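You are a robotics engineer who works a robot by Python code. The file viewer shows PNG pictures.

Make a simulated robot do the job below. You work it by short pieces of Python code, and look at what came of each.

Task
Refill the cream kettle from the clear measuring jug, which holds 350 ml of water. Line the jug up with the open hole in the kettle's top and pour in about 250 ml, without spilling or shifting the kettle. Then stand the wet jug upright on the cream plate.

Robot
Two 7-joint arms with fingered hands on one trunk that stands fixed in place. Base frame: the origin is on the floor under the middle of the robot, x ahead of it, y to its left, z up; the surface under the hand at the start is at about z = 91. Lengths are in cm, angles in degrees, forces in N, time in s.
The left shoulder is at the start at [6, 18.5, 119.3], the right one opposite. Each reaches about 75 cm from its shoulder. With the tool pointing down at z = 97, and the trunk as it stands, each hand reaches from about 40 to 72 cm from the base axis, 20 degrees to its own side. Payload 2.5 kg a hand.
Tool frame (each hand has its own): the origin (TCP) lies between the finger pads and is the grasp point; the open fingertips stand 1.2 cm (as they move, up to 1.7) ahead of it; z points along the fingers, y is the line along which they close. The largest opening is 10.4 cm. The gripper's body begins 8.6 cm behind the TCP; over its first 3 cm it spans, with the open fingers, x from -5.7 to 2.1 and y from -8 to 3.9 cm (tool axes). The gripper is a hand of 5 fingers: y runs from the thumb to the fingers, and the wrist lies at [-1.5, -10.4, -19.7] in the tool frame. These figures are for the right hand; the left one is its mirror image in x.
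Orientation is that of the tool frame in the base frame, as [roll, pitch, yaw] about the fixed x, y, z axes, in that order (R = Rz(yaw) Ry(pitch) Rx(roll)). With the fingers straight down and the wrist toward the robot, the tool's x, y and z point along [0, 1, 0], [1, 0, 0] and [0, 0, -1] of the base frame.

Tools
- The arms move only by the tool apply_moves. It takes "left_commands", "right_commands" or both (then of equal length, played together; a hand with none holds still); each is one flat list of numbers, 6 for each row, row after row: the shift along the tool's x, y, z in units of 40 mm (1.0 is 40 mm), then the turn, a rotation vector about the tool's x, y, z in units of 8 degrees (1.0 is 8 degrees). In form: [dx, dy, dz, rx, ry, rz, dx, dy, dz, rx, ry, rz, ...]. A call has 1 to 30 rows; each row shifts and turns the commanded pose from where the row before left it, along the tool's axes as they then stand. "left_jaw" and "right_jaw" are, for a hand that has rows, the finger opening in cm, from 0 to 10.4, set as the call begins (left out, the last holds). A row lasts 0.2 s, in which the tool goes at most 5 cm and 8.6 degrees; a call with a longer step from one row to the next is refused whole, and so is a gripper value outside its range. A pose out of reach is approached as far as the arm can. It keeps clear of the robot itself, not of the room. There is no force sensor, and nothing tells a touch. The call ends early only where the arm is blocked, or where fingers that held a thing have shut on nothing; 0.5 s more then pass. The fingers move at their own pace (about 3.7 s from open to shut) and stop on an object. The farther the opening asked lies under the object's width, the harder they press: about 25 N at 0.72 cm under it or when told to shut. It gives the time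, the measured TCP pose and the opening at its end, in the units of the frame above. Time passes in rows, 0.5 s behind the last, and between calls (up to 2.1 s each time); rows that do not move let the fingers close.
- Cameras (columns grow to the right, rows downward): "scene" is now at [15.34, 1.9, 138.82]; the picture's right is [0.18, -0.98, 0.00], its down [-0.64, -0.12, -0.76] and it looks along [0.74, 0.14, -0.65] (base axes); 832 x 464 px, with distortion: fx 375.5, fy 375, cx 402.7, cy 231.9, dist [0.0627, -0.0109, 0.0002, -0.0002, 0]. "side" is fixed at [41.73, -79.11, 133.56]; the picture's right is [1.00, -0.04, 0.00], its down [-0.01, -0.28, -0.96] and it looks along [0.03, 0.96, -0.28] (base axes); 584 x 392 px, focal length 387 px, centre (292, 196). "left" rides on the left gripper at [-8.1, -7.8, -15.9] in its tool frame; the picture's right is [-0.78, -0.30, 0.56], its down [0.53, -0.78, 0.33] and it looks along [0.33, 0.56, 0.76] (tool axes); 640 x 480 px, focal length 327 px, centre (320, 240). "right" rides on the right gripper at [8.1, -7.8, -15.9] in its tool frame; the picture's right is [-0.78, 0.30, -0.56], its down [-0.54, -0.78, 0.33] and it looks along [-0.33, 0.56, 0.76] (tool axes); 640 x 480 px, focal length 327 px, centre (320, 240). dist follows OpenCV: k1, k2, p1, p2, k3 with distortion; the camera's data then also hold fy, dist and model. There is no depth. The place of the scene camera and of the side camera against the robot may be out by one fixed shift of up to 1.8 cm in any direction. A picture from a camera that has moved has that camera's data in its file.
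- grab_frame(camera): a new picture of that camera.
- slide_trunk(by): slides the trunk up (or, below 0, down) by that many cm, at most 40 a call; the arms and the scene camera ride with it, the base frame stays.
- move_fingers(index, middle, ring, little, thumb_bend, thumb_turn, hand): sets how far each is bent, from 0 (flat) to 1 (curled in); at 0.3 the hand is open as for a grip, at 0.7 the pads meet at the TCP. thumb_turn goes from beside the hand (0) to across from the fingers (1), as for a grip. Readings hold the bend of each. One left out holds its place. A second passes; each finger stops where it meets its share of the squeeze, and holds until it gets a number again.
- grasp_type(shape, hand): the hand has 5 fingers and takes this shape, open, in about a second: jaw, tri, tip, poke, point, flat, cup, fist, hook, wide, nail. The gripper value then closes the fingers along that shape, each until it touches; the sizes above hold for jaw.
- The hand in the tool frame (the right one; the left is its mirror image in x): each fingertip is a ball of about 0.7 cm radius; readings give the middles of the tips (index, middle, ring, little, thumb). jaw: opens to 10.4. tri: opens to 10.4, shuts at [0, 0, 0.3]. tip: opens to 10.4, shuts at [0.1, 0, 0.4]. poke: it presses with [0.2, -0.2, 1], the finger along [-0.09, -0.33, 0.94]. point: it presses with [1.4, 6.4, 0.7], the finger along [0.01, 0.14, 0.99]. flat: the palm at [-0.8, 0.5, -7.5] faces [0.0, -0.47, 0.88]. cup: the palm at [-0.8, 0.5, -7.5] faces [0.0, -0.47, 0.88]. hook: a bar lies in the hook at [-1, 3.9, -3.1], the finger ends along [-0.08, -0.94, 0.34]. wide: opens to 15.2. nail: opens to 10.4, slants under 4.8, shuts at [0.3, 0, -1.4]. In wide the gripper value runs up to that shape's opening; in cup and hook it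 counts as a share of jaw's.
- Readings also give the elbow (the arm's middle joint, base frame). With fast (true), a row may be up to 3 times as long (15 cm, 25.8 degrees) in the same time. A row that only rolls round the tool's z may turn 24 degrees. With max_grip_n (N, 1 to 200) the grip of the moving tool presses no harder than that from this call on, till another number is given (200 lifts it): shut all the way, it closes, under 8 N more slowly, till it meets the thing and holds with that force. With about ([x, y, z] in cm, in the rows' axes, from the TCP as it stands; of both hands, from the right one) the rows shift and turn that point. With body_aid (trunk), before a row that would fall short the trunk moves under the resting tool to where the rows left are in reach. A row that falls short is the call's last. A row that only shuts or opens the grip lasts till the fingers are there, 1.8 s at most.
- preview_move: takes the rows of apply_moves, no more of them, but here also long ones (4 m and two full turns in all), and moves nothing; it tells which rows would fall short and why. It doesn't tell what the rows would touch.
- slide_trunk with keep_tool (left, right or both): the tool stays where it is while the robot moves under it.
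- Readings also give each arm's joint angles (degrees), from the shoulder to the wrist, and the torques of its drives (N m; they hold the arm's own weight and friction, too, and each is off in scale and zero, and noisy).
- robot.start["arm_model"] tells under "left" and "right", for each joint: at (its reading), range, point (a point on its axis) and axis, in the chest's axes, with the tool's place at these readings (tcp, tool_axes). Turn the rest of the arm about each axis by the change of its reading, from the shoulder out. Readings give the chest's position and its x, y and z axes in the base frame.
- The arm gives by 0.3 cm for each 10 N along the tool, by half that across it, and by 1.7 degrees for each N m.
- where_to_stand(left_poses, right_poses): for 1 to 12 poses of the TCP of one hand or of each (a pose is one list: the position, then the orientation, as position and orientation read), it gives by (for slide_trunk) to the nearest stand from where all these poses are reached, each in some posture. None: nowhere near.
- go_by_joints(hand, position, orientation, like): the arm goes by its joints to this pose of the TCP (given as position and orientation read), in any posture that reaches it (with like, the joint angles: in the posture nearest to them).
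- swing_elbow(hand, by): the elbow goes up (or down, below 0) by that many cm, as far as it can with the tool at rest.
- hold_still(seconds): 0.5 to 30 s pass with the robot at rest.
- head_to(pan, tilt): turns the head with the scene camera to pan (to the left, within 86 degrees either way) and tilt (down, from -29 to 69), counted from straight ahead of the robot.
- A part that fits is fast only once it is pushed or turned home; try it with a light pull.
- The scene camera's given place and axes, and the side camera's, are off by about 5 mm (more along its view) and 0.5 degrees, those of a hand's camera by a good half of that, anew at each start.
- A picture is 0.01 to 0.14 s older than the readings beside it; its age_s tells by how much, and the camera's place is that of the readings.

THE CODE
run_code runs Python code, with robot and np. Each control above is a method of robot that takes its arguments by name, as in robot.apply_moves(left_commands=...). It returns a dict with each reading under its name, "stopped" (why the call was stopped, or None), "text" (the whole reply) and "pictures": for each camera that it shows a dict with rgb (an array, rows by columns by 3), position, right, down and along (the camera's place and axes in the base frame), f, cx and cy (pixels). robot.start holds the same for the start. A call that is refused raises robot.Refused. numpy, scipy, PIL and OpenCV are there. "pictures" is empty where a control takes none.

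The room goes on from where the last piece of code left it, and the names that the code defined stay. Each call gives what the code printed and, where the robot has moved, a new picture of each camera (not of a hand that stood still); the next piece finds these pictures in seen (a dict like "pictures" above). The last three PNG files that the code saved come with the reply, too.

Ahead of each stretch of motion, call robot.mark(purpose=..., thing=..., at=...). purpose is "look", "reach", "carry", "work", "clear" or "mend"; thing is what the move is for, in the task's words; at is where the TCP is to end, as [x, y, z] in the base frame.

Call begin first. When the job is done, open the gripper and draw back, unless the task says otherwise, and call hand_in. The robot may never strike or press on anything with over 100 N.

Request:
begin()

```text
The code runs in /workdir/runs/start0.
t: 0.0
left_position: [36.75, 21.64, 141.44]
left_orientation: [179.9, 0.1, 90.0]
left_grip_width: 10.35
left_shape: jaw
left_bend: [0.3, 0.3, 0.3, 0.3, 0.3, 0.97]
left_fingertips: [[-0.6, 5.82, 0.25], [1.12, 5.9, 0.41], [2.76, 5.97, 0.04], [4.37, 5.69, -1.88], [0.01, -5.98, 0.18]]
left_joint angles: [-11.1, 146.5, 61.4, 63.7, 121.7, -102.5, 25.0]
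left_joint torques: [4.72, 2.72, 2.5, -2.42, -0.32, 0.67, 0.04]
left_elbow: [11.6, 32.01, 142.16]
right_position: [46.41, -9.5, 139.18]
right_orientation: [-180.0, 0.0, 90.0]
right_grip_width: 10.38
right_shape: jaw
right_bend: [0.3, 0.3, 0.3, 0.3, 0.3, 0.97]
right_fingertips: [[0.59, 5.84, 0.29], [-1.11, 5.94, 0.37], [-2.79, 5.84, -0.06], [-4.32, 5.63, -1.84], [-0.01, -5.92, 0.23]]
right_joint angles: [142.4, 13.3, -87.0, 45.1, -83.9, 105.1, -147.0]
right_joint torques: [8.07, 0.01, 1.91, -1.06, -0.43, -0.67, -0.03]
right_elbow: [22.38, -22.92, 140.58]
trunk travel left (down, up): [-74.8, 10.2]
chest position: [0.37, 0.05, 119.3]
chest axes: [[1.0, 0.0, -0.003], [0.0, 1.0, -0.0007], [0.003, 0.0007, 1.0]]
head pan, tilt: [10.3, 40.7]
at 0 s; pictures: scene, right, left, side
```

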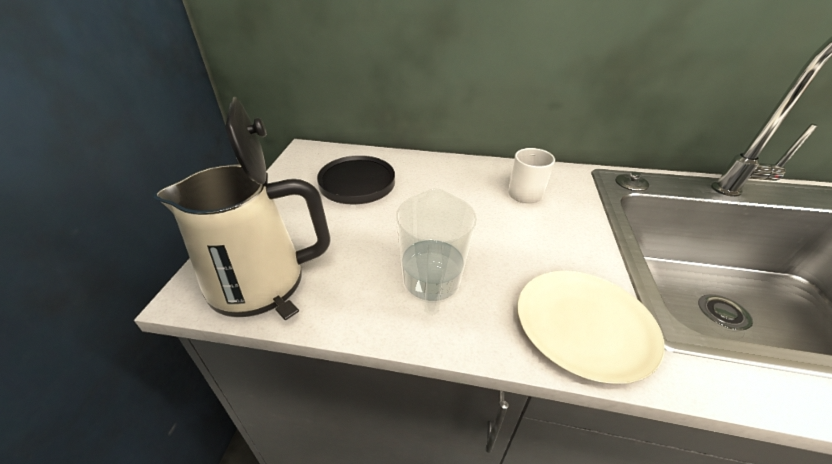

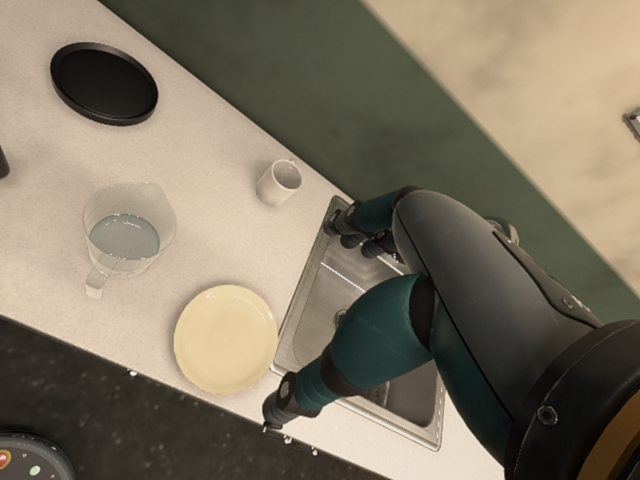

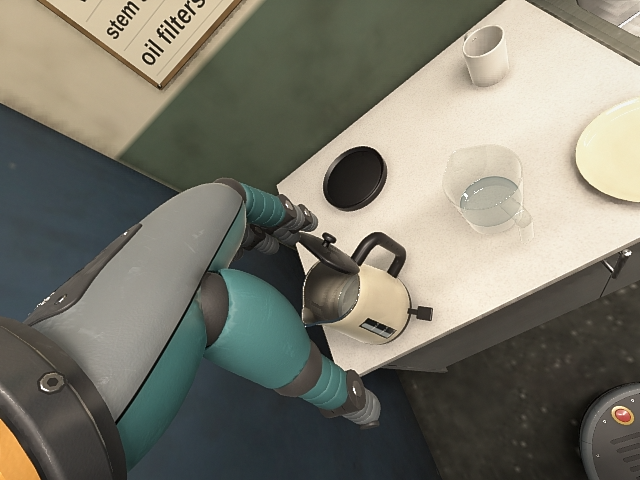

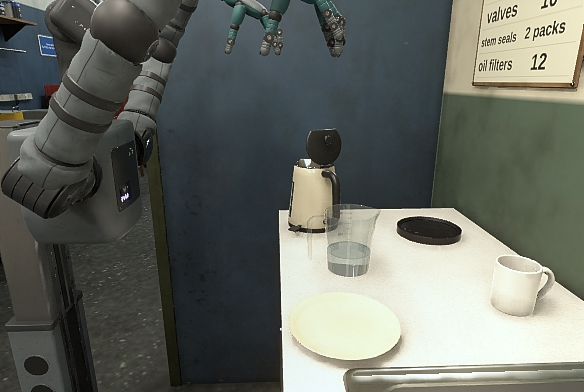

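```python
import numpy as np, cv2, json
from PIL import Image
S=robot.start
print(S.keys())
for k,p in S['pictures'].items():
    print(k,{a:(b if a!='rgb' else b.shape) for a,b in p.items()})
print(json.dumps(S['arm_model'],default=lambda o:np.array(o).tolist()))
def crop(p,box,s,name):
    im=Image.fromarray(p['rgb'] if isinstance(p,dict) else p).crop(box)
    im=im.resize((int(im.width*s),int(im.height*s)),Image.BICUBIC); im.save(name); return im
P=S['pictures']
crop(P['scene'],(370,170,510,330),6,'a.png')
crop(P['scene'],(140,80,350,330),4,'b.png')
crop(P['side'],(270,115,410,290),6,'c.png')
```

```text
dict_keys(['stopped', 'text', 't', 'left_position', 'left_orientation', 'left_grip_width', 'left_shape', 'left_bend', 'left_fingertips', 'left_joint angles', 'left_joint torques', 'left_elbow', 'right_position', 'right_orientation', 'right_grip_width', 'right_shape', 'right_bend', 'right_fingertips', 'right_joint angles', 'right_joint torques', 'right_elbow', 'trunk travel left (down, up)', 'chest position', 'chest axes', 'head pan, tilt', 'pictures', 'arm_model'])
scene {'position': array([ 15.34,   1.9 , 138.82]), 'right': array([ 1.794e-01, -9.838e-01,  1.000e-04]), 'down': array([-0.6441, -0.1175, -0.7559]), 'along': array([ 0.7436,  0.1355, -0.6547]), 'f': 375.5, 'cx': 402.7, 'cy': 231.9, 'fy': 375.0, 'dist': array([ 0.0627, -0.0109,  0.0002, -0.0002,  0.    ]), 'model': 'radial', 'age_s': 0.032, 'rgb': (464, 832, 3)}
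right {'position': array([ 38.52,  -1.52, 155.19]), 'right': array([ 0.2977, -0.7759,  0.5562]), 'down': array([-0.7775, -0.5352, -0.3304]), 'along': array([ 0.554 , -0.3341, -0.7626]), 'f': 327.0, 'cx': 320.0, 'cy': 240.0, 'age_s': 0.018, 'rgb': (480, 640, 3)}
left {'position': array([ 29.01,  13.6 , 157.5 ]), 'right': array([-0.2973, -0.7761, -0.5561]), 'down': array([-0.777 ,  0.5351, -0.3315]), 'along': array([ 0.5549,  0.3336, -0.7621]), 'f': 327.0, 'cx': 320.0, 'cy': 240.0, 'age_s': 0.038, 'rgb': (480, 640, 3)}
side {'position': array([ 41.73, -79.11, 133.56]), 'right': array([ 0.9994, -0.0356,  0.    ]), 'down': array([-0.0101, -0.2839, -0.9588]), 'along': array([ 0.0341,  0.9582, -0.2841]), 'f': 386.7, 'cx': 292.0, 'cy': 196.0, 'age_s': 0.046, 'rgb': (392, 584, 3)}
{"left": {"at": [-11.09, 146.49, 61.44, 63.67, 121.7, -102.49, 24.96], "range": [[-66.0, 170.0], [-23.0, 147.0], [-147.0, 147.0], [2.0, 144.0], [-164.0, 164.0], [-115.0, 115.0], [-172.0, 172.0]], "point": [[5.64, 12.4, 0.02], [5.64, 18.42, 0.03], [6.92, 22.88, 6.66], [11.02, 31.84, 22.91], [15.49, 30.12, 29.82], [25.42, 22.98, 42.1], [28.76, 22.98, 37.73]], "axis": [[0.0, -1.0, -0.0007], [0.9819, 0.0001, -0.1894], [-0.1579, -0.5516, -0.819], [0.8124, 0.3989, -0.4253], [-0.5731, 0.4119, -0.7084], [-0.3355, -0.9067, -0.2558], [-0.606, -0.0002, 0.7955]], "slides": [false, false, false, false, false, false, false], "tcp": [35.97, 21.48, 22.43], "tool_axes": [[-0.0002, 1.0, 0.0001], [1.0, 0.0002, 0.0052], [0.0052, 0.0001, -1.0]]}, "right": {"at": [142.38, 13.3, -86.95, 45.12, -83.89, 105.08, -146.97], "range": [[-66.0, 170.0], [-23.0, 147.0], [-147.0, 147.0], [2.0, 144.0], [-164.0, 164.0], [-115.0, 115.0], [-172.0, 172.0]], "point": [[5.64, -12.56, 0.0], [5.64, -18.58, 0.0], [10.43, -20.45, 6.26], [21.81, -22.87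, 21.29], [26.48, -20.27, 27.77], [34.91, -11.16, 39.87], [38.25, -11.15, 35.5]], "axis": [[0.0, -1.0, -0.0007], [0.794, 0.0004, -0.608], [0.5917, -0.2306, 0.7725], [-0.8003, -0.0521, 0.5974], [0.4866, 0.5258, 0.6977], [-0.4337, 0.8387, -0.3296], [0.6057, 0.0005, -0.7957]], "slides": [false, false, false, false, false, false, false], "tcp": [45.45, -9.64, 20.2], "tool_axes": [[0.0, 1.0, 0.0007], [1.0, 0.0, 0.0049], [0.0049, 0.0007, -1.0]]}}
at 0 s; pictures: a.png, b.png, c.png
```

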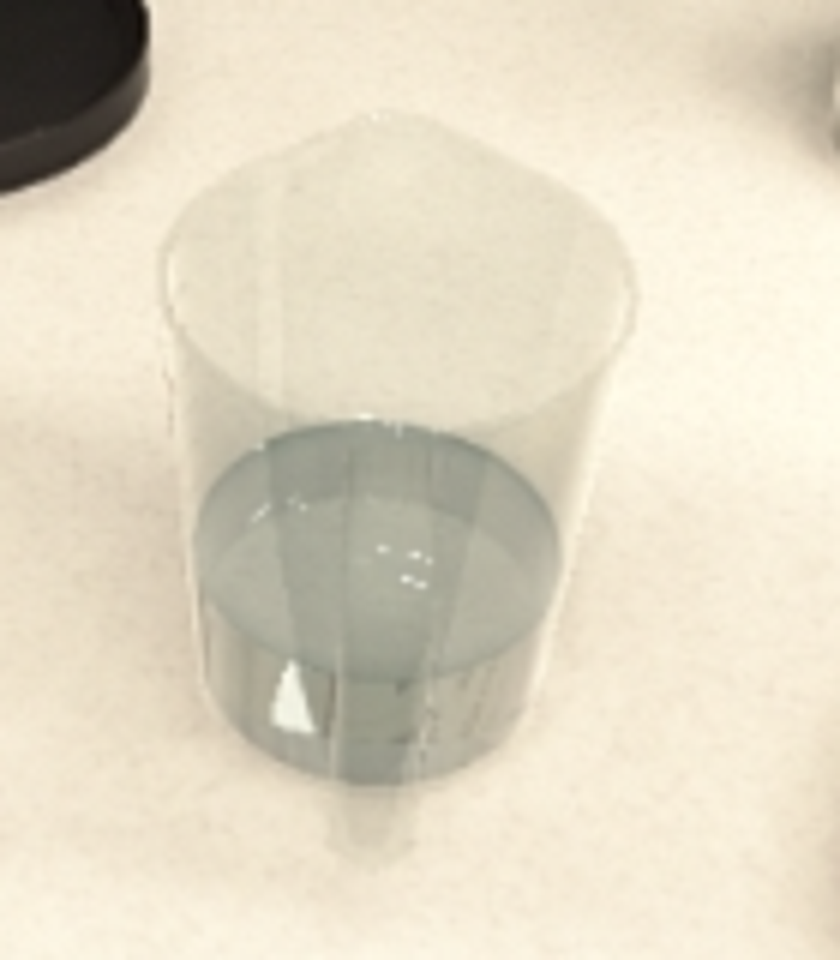

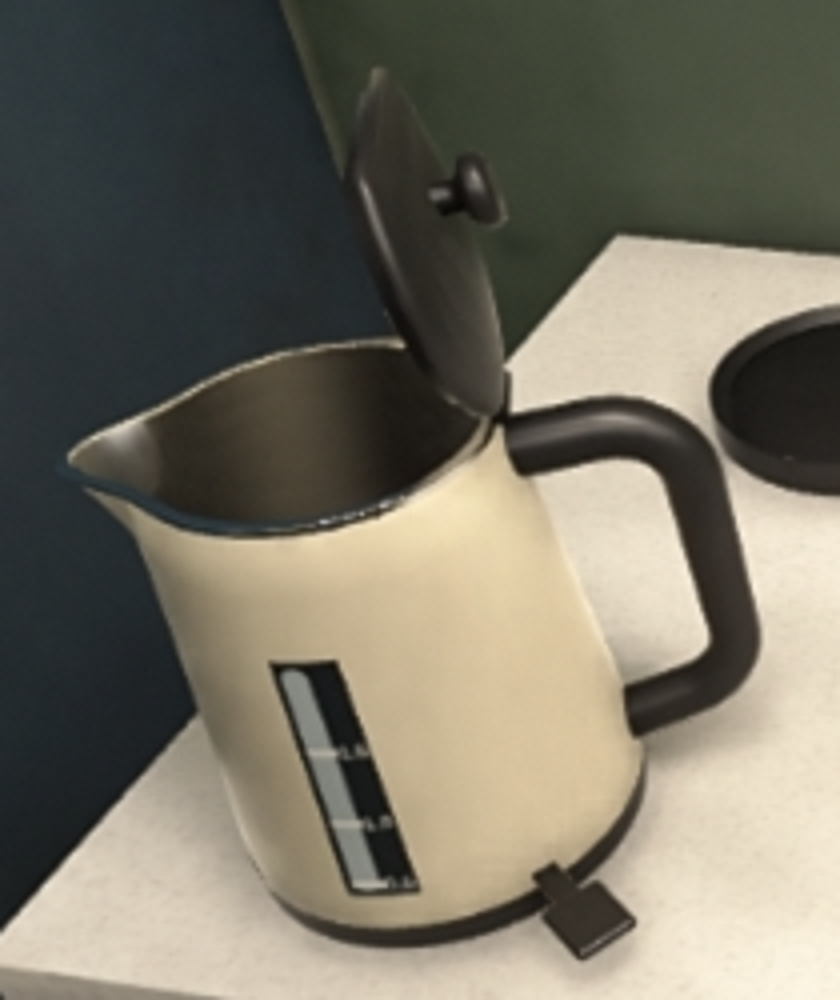

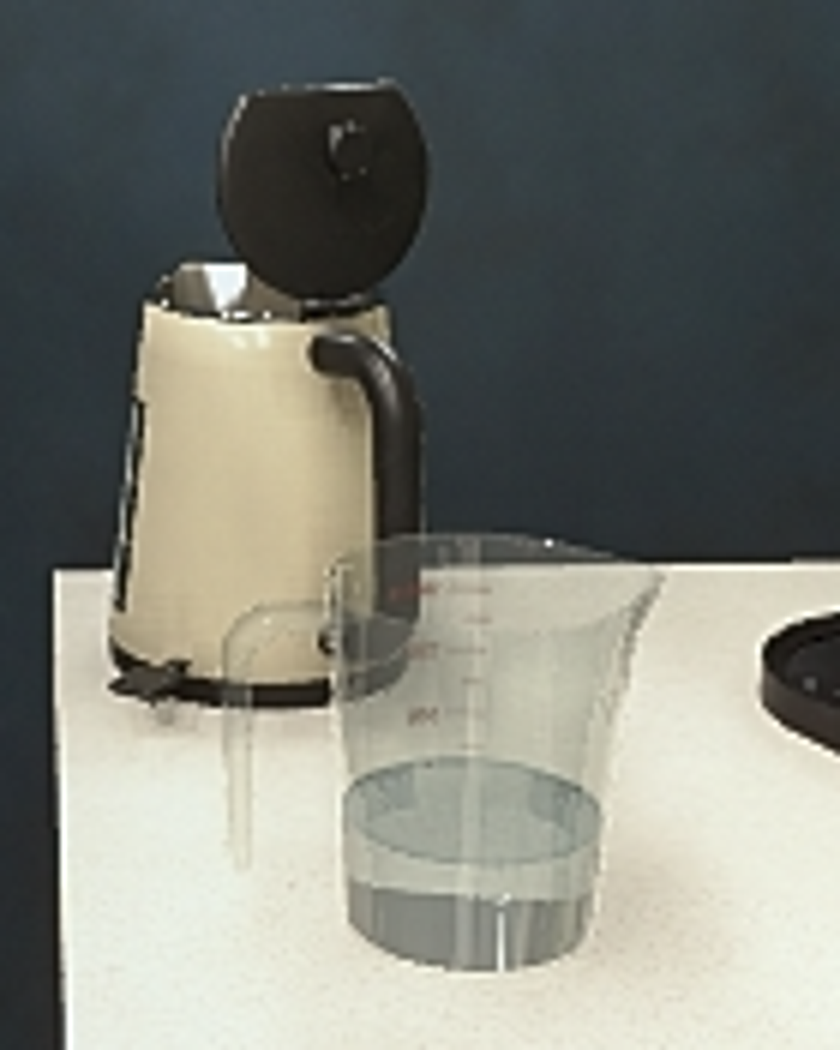

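```python
def avg(cam,n=8):
    fs=[robot.grab_frame(camera=cam) for i in range(n)]
    ps=[f['pictures'][cam] if 'pictures' in f else f for f in fs]
    p=dict(ps[0]); p['rgb']=np.clip(np.mean([q['rgb'].astype(float) for q in ps],0)+.5,0,255).astype(np.uint8)
    return p
P0={c:avg(c) for c in ['scene','side','left','right']}
def crop(p,box,s,name,enh=None):
    a=p['rgb'] if isinstance(p,dict) else p
    a=a[box[1]:box[3],box[0]:box[2]].astype(float)
    if enh:
        lo,hi=np.percentile(a,enh[0]),np.percentile(a,enh[1]); a=np.clip((a-lo)/(hi-lo),0,1)*255
    im=Image.fromarray(a.astype(np.uint8))
    im=im.resize((int(im.width*s),int(im.height*s)),Image.BICUBIC); im.save(name); return im
crop(P0['right'],(70,170,190,310),7,'a.png',(3,99.5))
crop(P0['left'],(430,130,550,250),8,'b.png',(3,99.5))
crop(P0['side'],(295,195,395,285),10,'c.png')
```

```text
at 0 s; pictures: a.png, b.png, c.png
```

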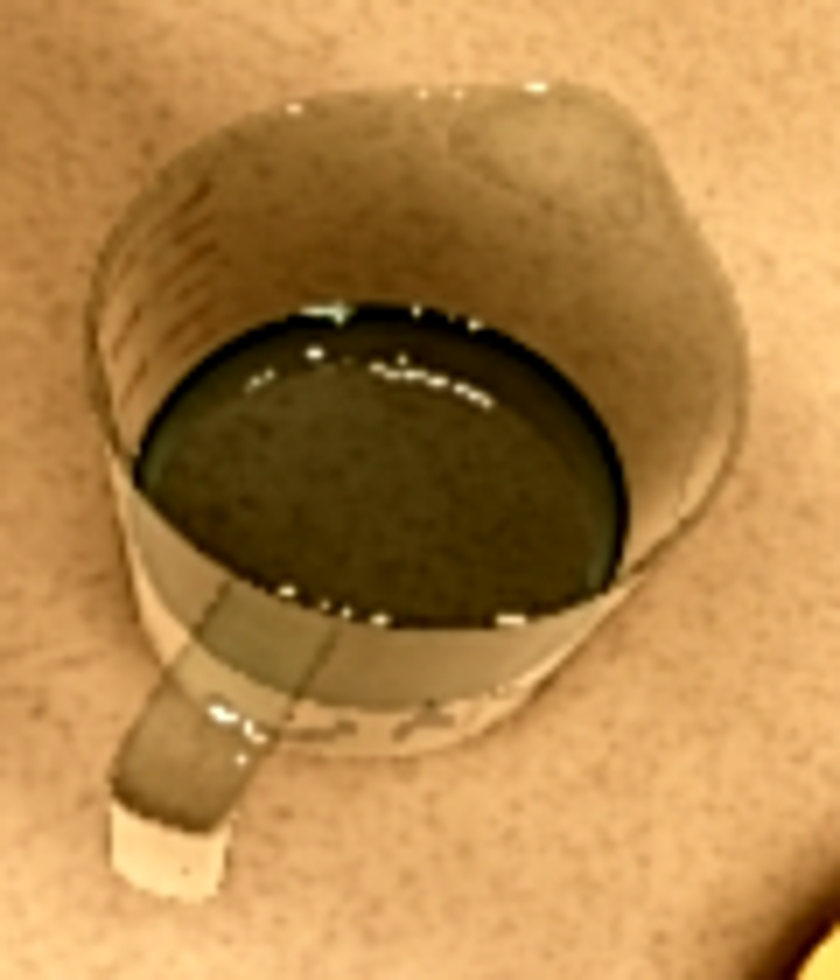

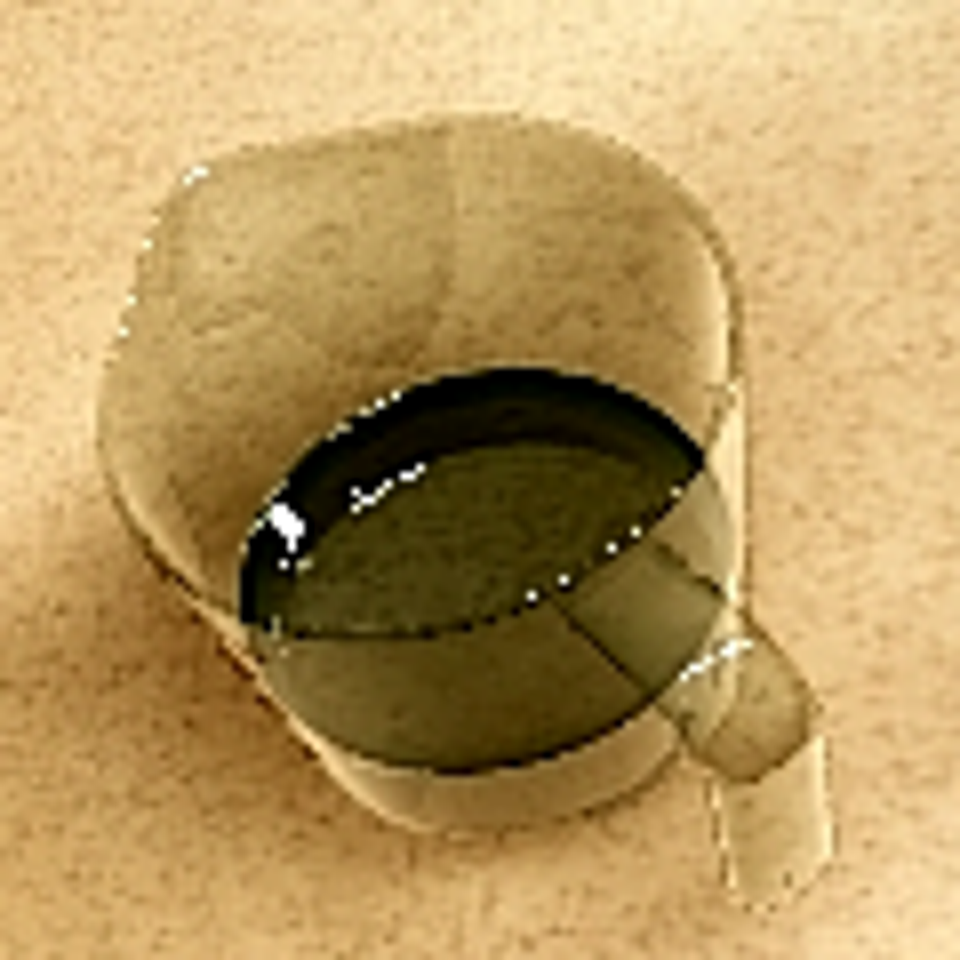

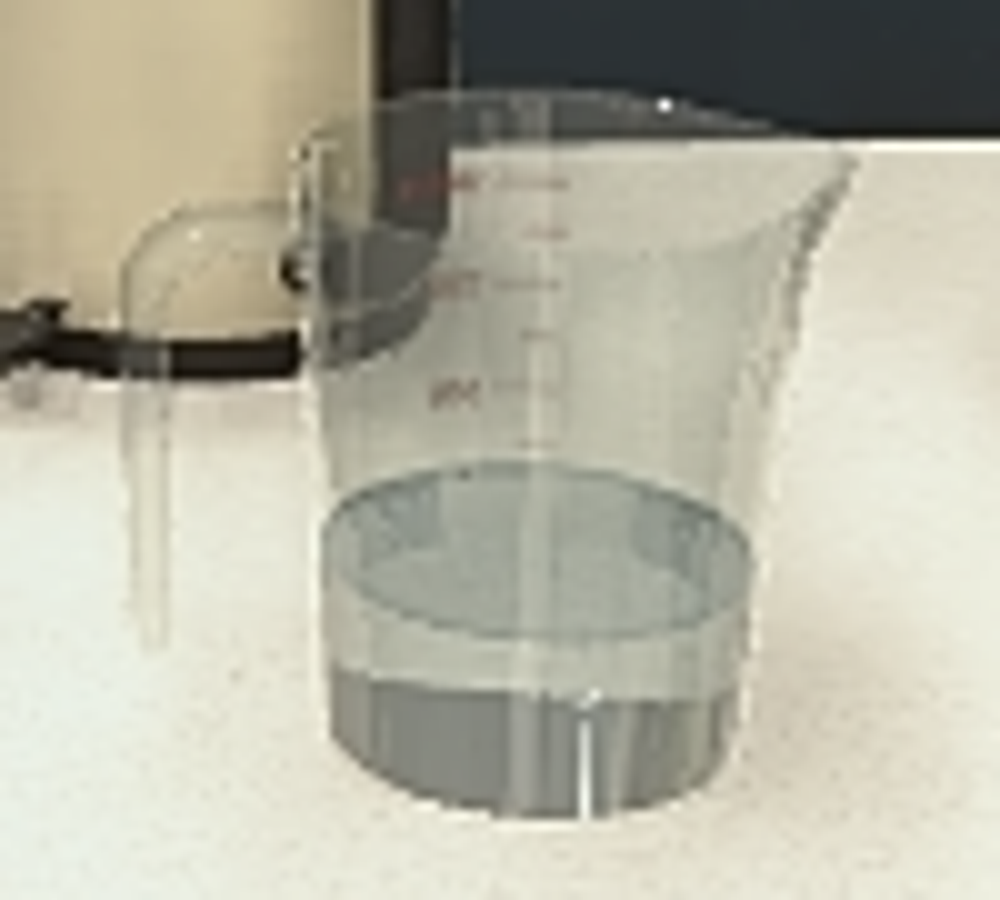

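```python
from scipy.spatial.transform import Rotation as Rot
from scipy.optimize import least_squares
np.set_printoptions(precision=2,suppress=True,linewidth=150)
def camR(p): return np.array([p['right'],p['down'],p['along']],float)
def proj(p,X):
    X=np.atleast_2d(X).astype(float); c=(X-p['position'])@camR(p).T
    x=c[:,0]/c[:,2]; y=c[:,1]/c[:,2]
    if 'dist' in p:
        k1,k2,p1,p2,k3=p['dist']; r2=x*x+y*y; d=1+k1*r2+k2*r2**2+k3*r2**3
        x,y=x*d+2*p1*x*y+p2*(r2+2*x*x), y*d+p1*(r2+2*y*y)+2*p2*x*y
    return np.c_[p['f']*x+p['cx'],p.get('fy',p['f'])*y+p['cy']]
def ray(p,uv):
    uv=np.atleast_2d(uv).astype(float)
    if 'dist' in p:
        K=np.array([[p['f'],0,p['cx']],[0,p['fy'],p['cy']],[0,0,1]])
        n=cv2.undistortPoints(uv.reshape(-1,1,2),K,np.array(p['dist'])).reshape(-1,2)
    else: n=(uv-[p['cx'],p['cy']])/p['f']
    d=np.c_[n,np.ones(len(n))]@camR(p); return d/np.linalg.norm(d,axis=1)[:,None]
def onz(p,uv,z):
    d=ray(p,uv); t=(z-p['position'][2])/d[:,2]; return p['position']+d*t[:,None]
def tri(obs):
    A=np.zeros((3,3));b=np.zeros(3)
    for p,uv in obs:
        d=ray(p,uv)[0];M=np.eye(3)-np.outer(d,d);A+=M;b+=M@p['position']
    X=np.linalg.solve(A,b); return X,[np.round(proj(p,X)[0]-uv,1).tolist() for p,uv in obs]
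sc,sd,L,Rr=P0['scene'],P0['side'],P0['left'],P0['right']
print('corner front-left',tri([(sc,(134.5,320.5)),(sd,(279,210)),]))
print('corner back-left',tri([(sc,(294,139)),(sd,(452,208)),(L,(277,185))]))
print('spout',tri([(sc,(370+390/6,170+110/6)),(sd,(295+86,195+16)),(L,(430+190/8,130+170/8)),(Rr,(70+605/7,170+95/7))]))
print('handle end',tri([(sd,(295+15.3,195+65.5)),(L,(430+790/8,130+895/8)),(Rr,(70+165/7,170+890/7))]))
crop(P0['left'],(285,215,445,360),6,'a.png')
crop(P0['scene'],(145,85,295,235),6,'b.png')
crop(P0['side'],(275,120,355,240),8,'c.png')
```

```text
corner front-left (array([41.98, 46.85, 91.47]), [[-0.2, 2.2], [0.7, -0.6]])
corner back-left (array([103.71,  49.01,  90.75]), [[-2.9, -2.5], [1.9, -0.6], [3.5, 1.7]])
spout (array([ 66.12,   5.98, 104.61]), [[-0.8, -1.7], [2.1, -0.7], [2.4, 2.6], [-0.3, 0.6]])
handle end (array([49.44,  4.29, 92.92]), [[1.7, -0.4], [2.2, 1.3], [-1.1, -0.3]])
at 0 s; pictures: a.png, b.png, c.png
```

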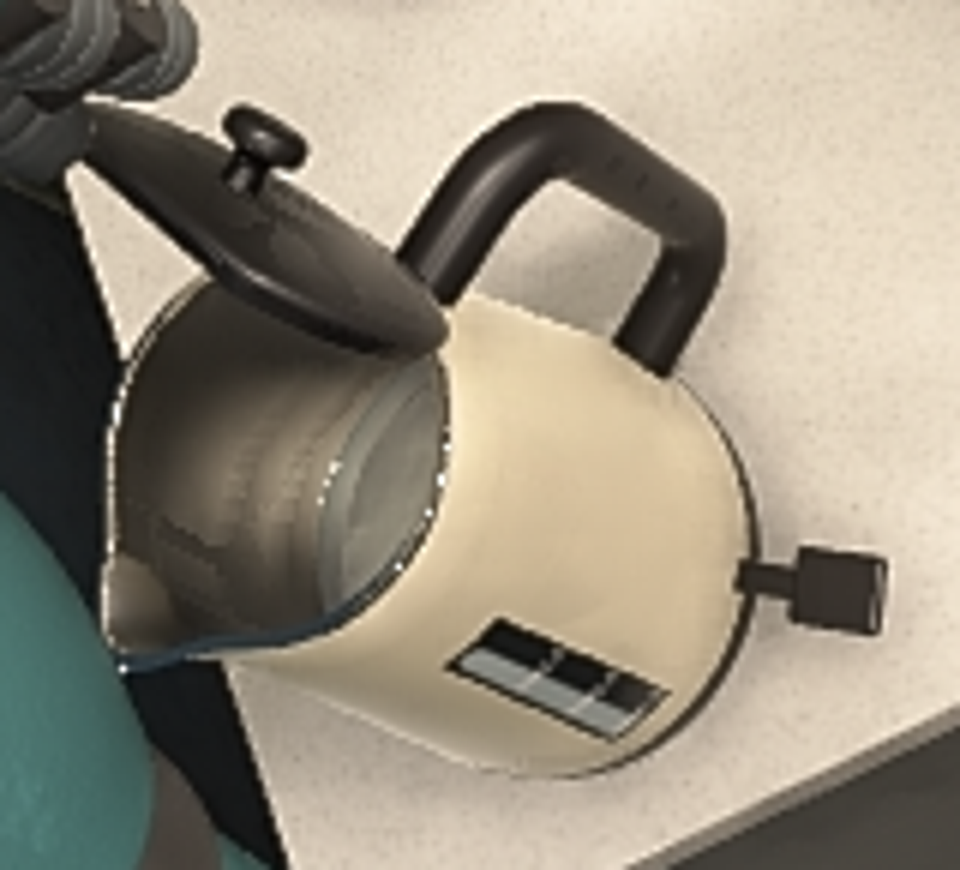

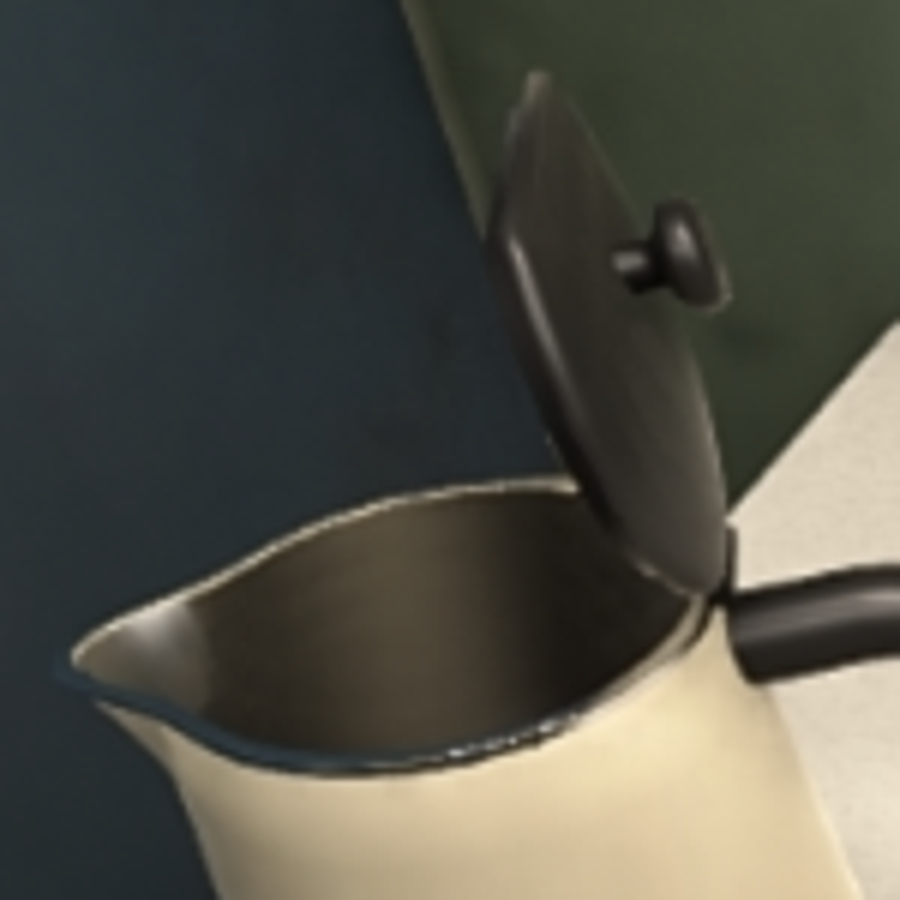

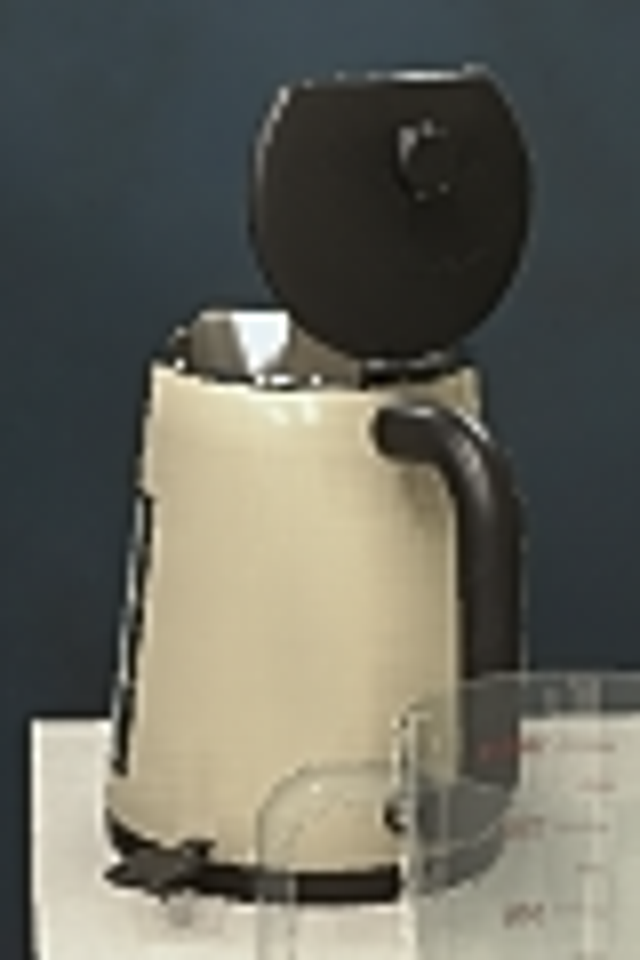

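```python
from PIL import ImageDraw
def mosaic(items,name,cols=2):
    ims=[]
    for p,box,s in items:
        im=crop(p,box,s,'/tmp/t.jpg'); d=ImageDraw.Draw(im)
        ims.append(im)
    w=max(i.width for i in ims);h=max(i.height for i in ims)
    M=Image.new('RGB',(w*cols,h*((len(ims)+cols-1)//cols)))
    for k,i in enumerate(ims): M.paste(i,((k%cols)*w,(k//cols)*h))
    M.save(name)
mosaic([(sc,(280,120,405,220),4),(sd,(375,180,500,280),4),(L,(270,130,395,230),4),(Rr,(40,30,165,130),4)],'a.png')
mosaic([(sc,(490,140,590,220),5),(sd,(475,245,575,325),5),(L,(440,15,540,95),5),(Rr,(230,145,330,225),5)],'b.png')
mosaic([(sc,(505,260,675,395),3),(sd,(260,257,430,392),3),(L,(470,85,640,220),3),(Rr,(140,270,310,405),3)],'c.png')
```

```text
at 0 s; pictures: a.png, b.png, c.png
```

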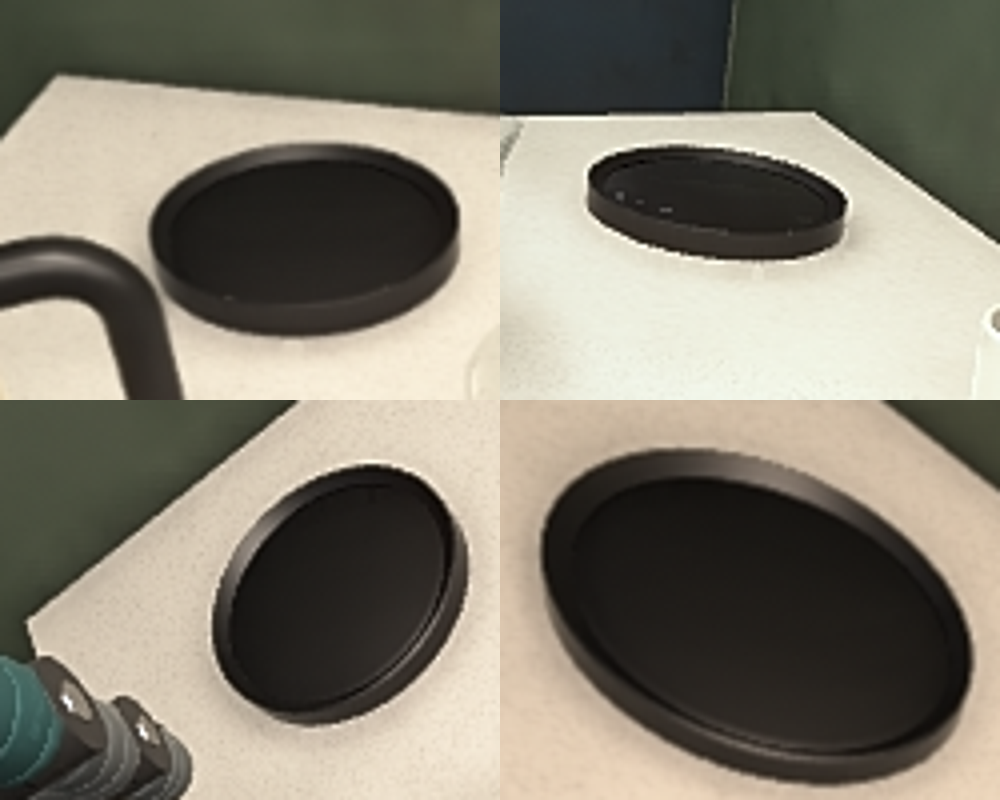

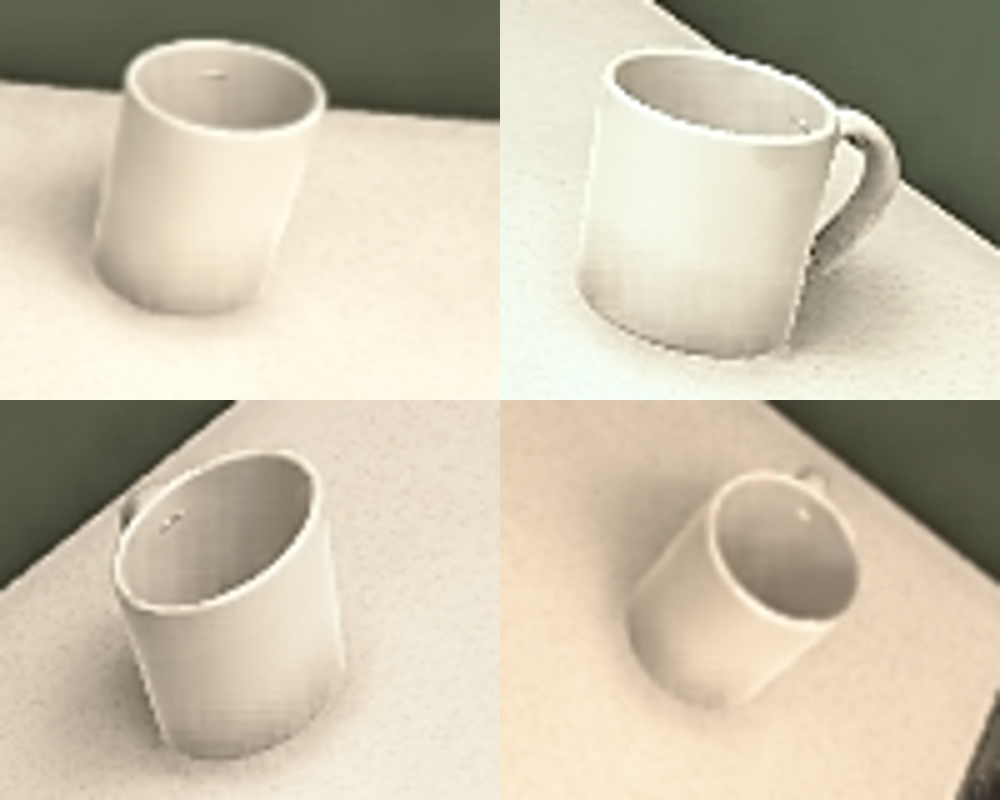

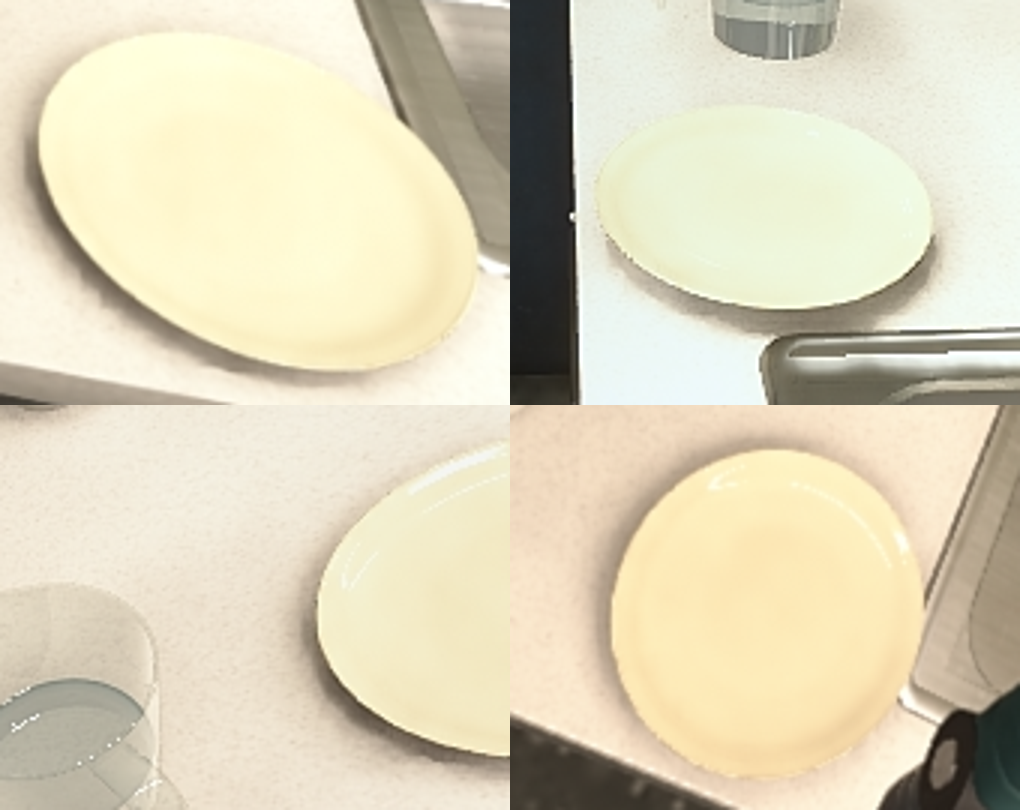

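```python
def cp(box,s,pts,off=(0,0)): return (np.array(pts,float)-off)/s+box[:2]
cams={'sc':sc,'sd':sd,'L':L,'R':Rr}
circ={}
circ['plate']=([53,-18,93,11],{
 'sc':cp((505,260),3,[(39,145),(180,32),(477,270),(335,371),(100,272),(400,119),(200,342),(300,57)]),
 'sd':cp((260,257),3,[(597,195),(745,106),(933,225),(785,308),(660,278),(880,288)],(510,0)),
 'L':cp((470,85),3,[(317,615),(500,754),(380,715),(390,492),(500,442)],(0,405)),
 'R':cp((140,270),3,[(611,625),(775,449),(923,605),(760,778),(660,499),(880,492)],(510,405))})
circ['mug']=([90,-10,100,4],{
 'sc':cp((490,140),5,[(128,80),(200,42),(322,100),(255,135)]),
 'sd':cp((475,245),5,[(610,76),(670,52),(832,120),(780,140)],(500,0)),
 'L':cp((440,15),5,[(119,565),(270,453),(318,490),(170,608)],(0,400)),
 'R':cp((230,145),5,[(712,520),(760,473),(859,575),(810,622)],(500,400))})
circ['traytop']=([86,29,93,8],{
 'sc':cp((280,120),4,[(150,235),(200,167),(320,142),(420,165),(460,215)]),
 'sd':cp((375,180),4,[(588,182),(620,154),(690,146),(790,163),(848,204)],(500,0)),
 'L':cp((270,130),4,[(212,635),(250,530),(370,464),(310,480)],(0,400)),
 'R':cp((40,30),4,[(541,550),(600,465),(690,448),(850,492),(972,655),(930,560)],(500,400))})
circ['traybot']=([86,29,91,8],{
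 'sc':cp((280,120),4,[(200,318),(290,337),(400,316)]),
 'sd':cp((375,180),4,[(640,241),(750,259),(810,255)],(500,0)),
 'L':cp((270,130),4,[(320,725),(410,685),(460,610)],(0,400)),
 'R':cp((40,30),4,[(600,688),(700,759),(820,785),(900,772)],(500,400))})
circ['water']=([58,5,96,5],{
 'sc':cp((370,170),6,[(194,550),(375,421),(561,555),(380,681),(260,446),(500,456)]),
 'sd':cp((295,195),10,[(321,545),(520,460),(755,560),(560,638)]),
 'L':cp((430,130),8,[(238,595),(520,367),(450,773),(340,430),(700,460),(620,725),(300,720)]),
 'R':cp((70,170),7,[(135,490),(370,305),(630,520),(400,709),(220,355),(560,385)])})
circ['jugrim']=([58,5,104.5,6],{
 'sc':cp((370,170),6,[(161,275),(637,295),(400,430),(230,385),(560,393),(200,195),(600,215)]),
 'sd':cp((295,195),10,[(293,170),(510,90),(400,100),(580,256)]),
 'L':cp((430,130),8,[(97,430),(500,114),(740,320),(370,638),(560,583),(180,577),(680,185)]),
 'R':cp((70,170),7,[(86,330),(748,390),(440,629),(200,150),(660,557),(230,573)])})
circ['jugbot']=([58,5,91.3,4.7],{
 'sc':cp((370,170),6,[(370,786),(260,750),(480,750)]),
 'sd':cp((295,195),10,[(330,735),(550,819),(420,795),(680,795),(738,735)])})
circ['ketrim']=([50,31,110,6],{
 'sc':cp((145,85),6,[(300,528),(400,494),(520,482),(350,768),(480,752),(600,705),(690,635)]),
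 'sd':cp((275,120),8,[(156,358),(270,383),(320,382),(478,365)]),
 'L':cp((285,215),6,[(190,285),(140,350),(115,415),(447,430),(432,515),(398,570),(330,625)])})
circ['ketbot']=([50,31,91,7.5],{
 'sc':cp((140,80),4,[(300,920),(400,947),(500,928),(620,845),(647,780)]),
 'sd':cp((275,120),8,[(320,903),(230,897),(110,838)]),
 'L':cp((285,215),6,[(760,540),(735,445),(715,680),(620,763)])})
pts={'cornerBL':([103,49,91],{'sc':cp((280,120),4,[(57,74)]),'sd':cp((375,180),4,[(815,113)],(500,0)),'L':cp((270,130),4,[(27,622)],(0,400))}),
 'cornerFL':([42,47,91],{'sc':np.array([[134.3,320.6]]),'sd':cp((275,120),8,[(31,719)])}),
 'ketspout':([45,38,110],{'sc':cp((145,85),6,[(55,668)]),'L':cp((285,215),6,[(120,668)])}),
 'knob':([53,24,118],{'sc':cp((145,85),6,[(690,255)]),'L':cp((285,215),6,[(265,136)]),'sd':cp((275,120),8,[(435,160)])}),
 'switch':([45,22,92],{'sc':cp((140,80),4,[(608,940)]),'L':cp((285,215),6,[(880,595)])}),
 'lidc1':([50,24,121],{'sc':cp((145,85),6,[(497,232)]),'sd':cp((275,120),8,[(285,82)]),'L':cp((285,215),6,[(215,268)])}),
 'lidc2':([56,28,121],{'sc':cp((145,85),6,[(535,75)]),'sd':cp((275,120),8,[(485,70)]),'L':cp((285,215),6,[(78,150)])}),
 }
def adj(p,v):
    q=dict(p); Rm=Rot.from_rotvec(np.radians(v[3:])).as_matrix()
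    q['position']=p['position']+v[:3]
    for k in('right','down','along'): q[k]=Rm@p[k]
    return q
TH=np.linspace(0,2*np.pi,721)
def circle(c): return np.c_[c[0]+c[3]*np.cos(TH),c[1]+c[3]*np.sin(TH),np.full(len(TH),c[2])]
def curvedist(uv,C):
    out=[]
    for u in uv:
        i=np.argmin(((C[:-1]-u)**2).sum(1)); t=C[i+1]-C[i-1 if i>0 else -2]; t/=np.linalg.norm(t); w=u-C[i]; out.append(t[0]*w[1]-t[1]*w[0])
    return np.array(out)
cn=list(cams);kn=list(circ);pn=list(pts)
x0=np.r_[np.zeros(24+3),np.concatenate([circ[k][0] for k in kn]),np.concatenate([pts[k][0] for k in pn])].astype(float)
def unpack(x):
    cs={}
    for i,c in enumerate(cn):
        v=x[6*i:6*i+6].copy()
        if c in('sc','sd'): v[:3]+=x[24:27]
        cs[c]=adj(cams[c],v)
    C={k:x[27+4*i:31+4*i] for i,k in enumerate(kn)}; o=27+4*len(kn)
    Pn={k:x[o+3*i:o+3*i+3] for i,k in enumerate(pn)}
    return cs,C,Pn
def res(x,v=False):
    cs,C,Pn=unpack(x); r=[]
    for i,c in enumerate(cn):
        s=[.5,.5,.5,.4,.4,.4] if c in('sc','sd') else [.25,.25,.25,.25,.25,.25]
        r+=list(x[6*i:6*i+6]/s)
    r+=list(x[24:27]/0.9)
    for k in kn:
        for c,uv in circ[k][1].items():
            e=curvedist(uv,proj(cs[c],circle(C[k]))); r+=list(e/0.5)
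            if v: print(k,c,e)
    for k in pn:
        for c,uv in pts[k][1].items():
            e=(proj(cs[c],Pn[k])-uv).ravel(); r+=list(e/(0.5 if 'corner' in k else 1.0))
            if v: print(k,c,e)
    r.append((Pn['cornerBL'][2]-Pn['cornerFL'][2])/0.05)
    r.append((Pn['cornerBL'][2]-C['traybot'][2])/0.2)
    r.append((Pn['cornerBL'][2]-C['ketbot'][2])/0.2)
    r.append((Pn['cornerBL'][2]+.3-C['jugbot'][2])/0.2)
    for a,b in(('water','jugrim'),('water','jugbot'),('ketrim','ketbot'),('traytop','traybot')): r+=list((C[a][:2]-C[b][:2])/0.1)
    return np.array(r)
sol=least_squares(res,x0,loss='soft_l1',diff_step=None,x_scale=1.0)
res(sol.x,True)
CS,C,Pn=unpack(sol.x)
print(sol.x[:24].reshape(4,6),sol.x[24:27])
for k in C: print(k,C[k])
for k in Pn: print(k,Pn[k])
```

```text
plate sc [-0.34  0.15 -0.46 -0.04  1.2   0.62  1.41  0.62]
plate sd [-0.66 -0.03  0.03  0.09  0.06 -0.14]
plate L [-0.59 -0.32 -0.18  0.12 -0.45]
plate R [ 0.37 -0.13 -0.05  0.06  0.23  0.42]
mug sc [0.86 0.18 0.27 0.33]
mug sd [-0.16  0.01 -0.03 -0.07]
mug L [-0.24 -0.04  0.07 -0.18]
mug R [-0.02 -0.04 -0.16 -0.24]
traytop sc [-0.26  0.3  -0.12 -0.25  0.16]
traytop sd [ 0.55 -0.4   0.06  0.05  0.05]
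traytop L [0.16 0.02 0.08 0.14]
traytop R [-0.05 -0.14  0.06  0.68 -0.45 -0.12]
traybot sc [0.05 0.03 0.3 ]
traybot sd [-0.14 -0.48 -0.07]
traybot L [ 0.1   0.2  -0.18]
traybot R [-0.68  0.33  0.07  0.  ]
water sc [-0.08 -0.18  0.09  0.11 -0.18  0.39]
water sd [ 0.25  0.17 -0.03 -0.3 ]
water L [ 0.59  0.42  0.24 -0.29 -0.6   0.15  0.19]
water R [-0.31  0.32  0.45 -0.19 -0.41 -1.08]
jugrim sc [-0.28  0.12 -0.24  0.41 -0.79 -0.14 -0.13]
jugrim sd [ 0.57 -0.19 -0.13  0.05]
jugrim L [ 0.54  0.09 -0.03  0.1  -0.36 -0.39  0.12]
jugrim R [ 0.18  0.06 -0.04 -0.15  0.01  0.26]
jugbot sc [ 0.23 -0.12 -1.01]
jugbot sd [ 0.37  0.18  0.05 -0.16  0.21]
ketrim sc [ 0.41  0.51 -0.09  0.    0.21 -0.1  -0.05]
ketrim sd [ 0.75  0.12 -0.25  1.11]
ketrim L [ 0.01 -0.49 -0.59 -0.56  0.28  0.09 -0.21]
ketbot sc [-0.    0.01  0.03  0.31  0.07]
ketbot sd [-0.3  -0.1   0.27]
ketbot L [-0.06  0.01 -0.95  0.05]
cornerBL sc [ 0.12 -0.05]
cornerBL sd [-0.37 -0.57]
cornerBL L [-0.05 -0.28]
cornerFL sc [-0.03 -0.1 ]
cornerFL sd [-0.14  0.38]
ketspout sc [-0.18  0.06]
ketspout L [ 0.12 -0.26]
knob sc [ 0.15 -0.11]
knob L [-0.22 -0.03]
knob sd [-0.46  0.39]
switch sc [-0.03  0.01]
switch L [ 0.02 -0.04]
lidc1 sc [-0.37 -0.88]
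lidc1 sd [2.71 0.95]
lidc1 L [1.25 0.48]
lidc2 sc [-0.14  0.88]
lidc2 sd [-2.42 -0.25]
lidc2 L [-0.53 -4.34]
[[-0.75  0.05  0.61  0.14 -0.08  0.02]
 [ 0.41  0.05 -0.25 -0.09  0.06 -0.45]
 [-0.05 -0.14 -0.32  0.14  0.15 -0.08]
 [ 0.08  0.11  0.2   0.12  0.08  0.04]] [-0.35  0.35  0.66]
plate [ 53.71 -18.65  92.29  10.01]
mug [ 88.79 -12.33  99.78   3.78]
traytop [86.97 26.77 92.42  9.05]
traybot [86.95 26.76 90.47  9.03]
water [58.98  5.46 95.3   5.11]
jugrim [ 58.98   5.43 104.9    5.96]
jugbot [58.99  5.51 90.73  4.89]
ketrim [ 53.56  35.74 109.91   5.93]
ketbot [53.6  35.74 90.55  7.85]
cornerBL [105.11  50.02  90.41]
cornerFL [42.68 50.03 90.42]
ketspout [ 49.66  42.66 110.12]
knob [ 56.82  29.12 117.94]
switch [46.27 25.54 92.44]
lidc1 [ 52.53  30.44 120.36]
lidc2 [ 58.47  32.69 120.82]
at 0 s; pictures: none, as the robot has not moved
```

```python
sc2,sd2,L2,R2=CS['sc'],CS['sd'],CS['L'],CS['R']
print('spout',tri([(sc2,(370+390/6,170+110/6)),(sd2,(295+86,195+16)),(L2,(430+190/8,130+170/8)),(R2,(70+605/7,170+95/7))]))
print('handle end',tri([(sd2,(295+15.3,195+65.5)),(L2,(430+790/8,130+895/8)),(R2,(70+165/7,170+890/7))]))
print('blue wall',onz(sd2,[(200,384),(270,381)],0))
def onplane(p,uv,p0,n):
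    d=ray(p,uv); n=np.array(n,float); t=((np.array(p0)-p['position'])@n)/(d@n); return p['position']+d*t[:,None]
J=np.array([58.98,5.45,90.45]); ja=np.radians(5)
nn=[-np.sin(ja),np.cos(ja),0]
H=onplane(sd2,cp((295,195),10,[(280,205),(200,205),(150,230),(120,290),(125,450),(135,650),(170,650),(168,450),(165,330),(200,270),(860,160),(815,250),(790,350),(770,450),(300,200),(315,450)]),J,nn)
print(np.c_[(H-J)@[np.cos(ja),np.sin(ja),0],H[:,2]-J[2]])
print(onz(R2,cp((70,170),7,[(230,582),(340,622),(113,785),(215,830)]),103)[:,:2]-J[:2])
print(onz(L2,cp((430,130),8,[(555,600),(650,540),(745,782),(820,720)]),103)[:,:2]-J[:2])
crop(P0['side'],(215,0,365,70),7,'a.png')
```

```text
spout (array([ 66.31,   6.23, 104.73]), [[1.2, 0.4], [-0.2, -0.2], [-1.1, 0.7], [0.2, -0.0]])
handle end (array([49.53,  4.45, 93.1 ]), [[-0.7, 0.3], [-0.2, -0.7], [-0.1, -0.5]])
blue wall [[ 5.61 69.13  0.  ]
 [37.84 69.56  0.  ]]
[[ -6.48  13.8 ]
 [ -8.35  13.89]
 [ -9.51  13.34]
 [-10.19  11.91]
 [-10.03   7.92]
 [ -9.74   2.78]
 [ -8.89   2.72]
 [ -9.01   7.86]
 [ -9.12  10.86]
 [ -8.32  12.3 ]
 [  7.35  14.27]
 [  6.4   12.08]
 [  5.94   9.58]
 [  5.61   7.03]
 [ -6.01  13.9 ]
 [ -5.5    7.66]]
[[-5.59  0.56]
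 [-5.28 -1.48]
 [-9.97 -0.14]
 [-9.89 -2.03]]
[[ -5.27   0.27]
 [ -5.21  -1.73]
 [-10.44  -0.22]
 [-10.11  -1.87]]
at 0 s; pictures: a.png
```

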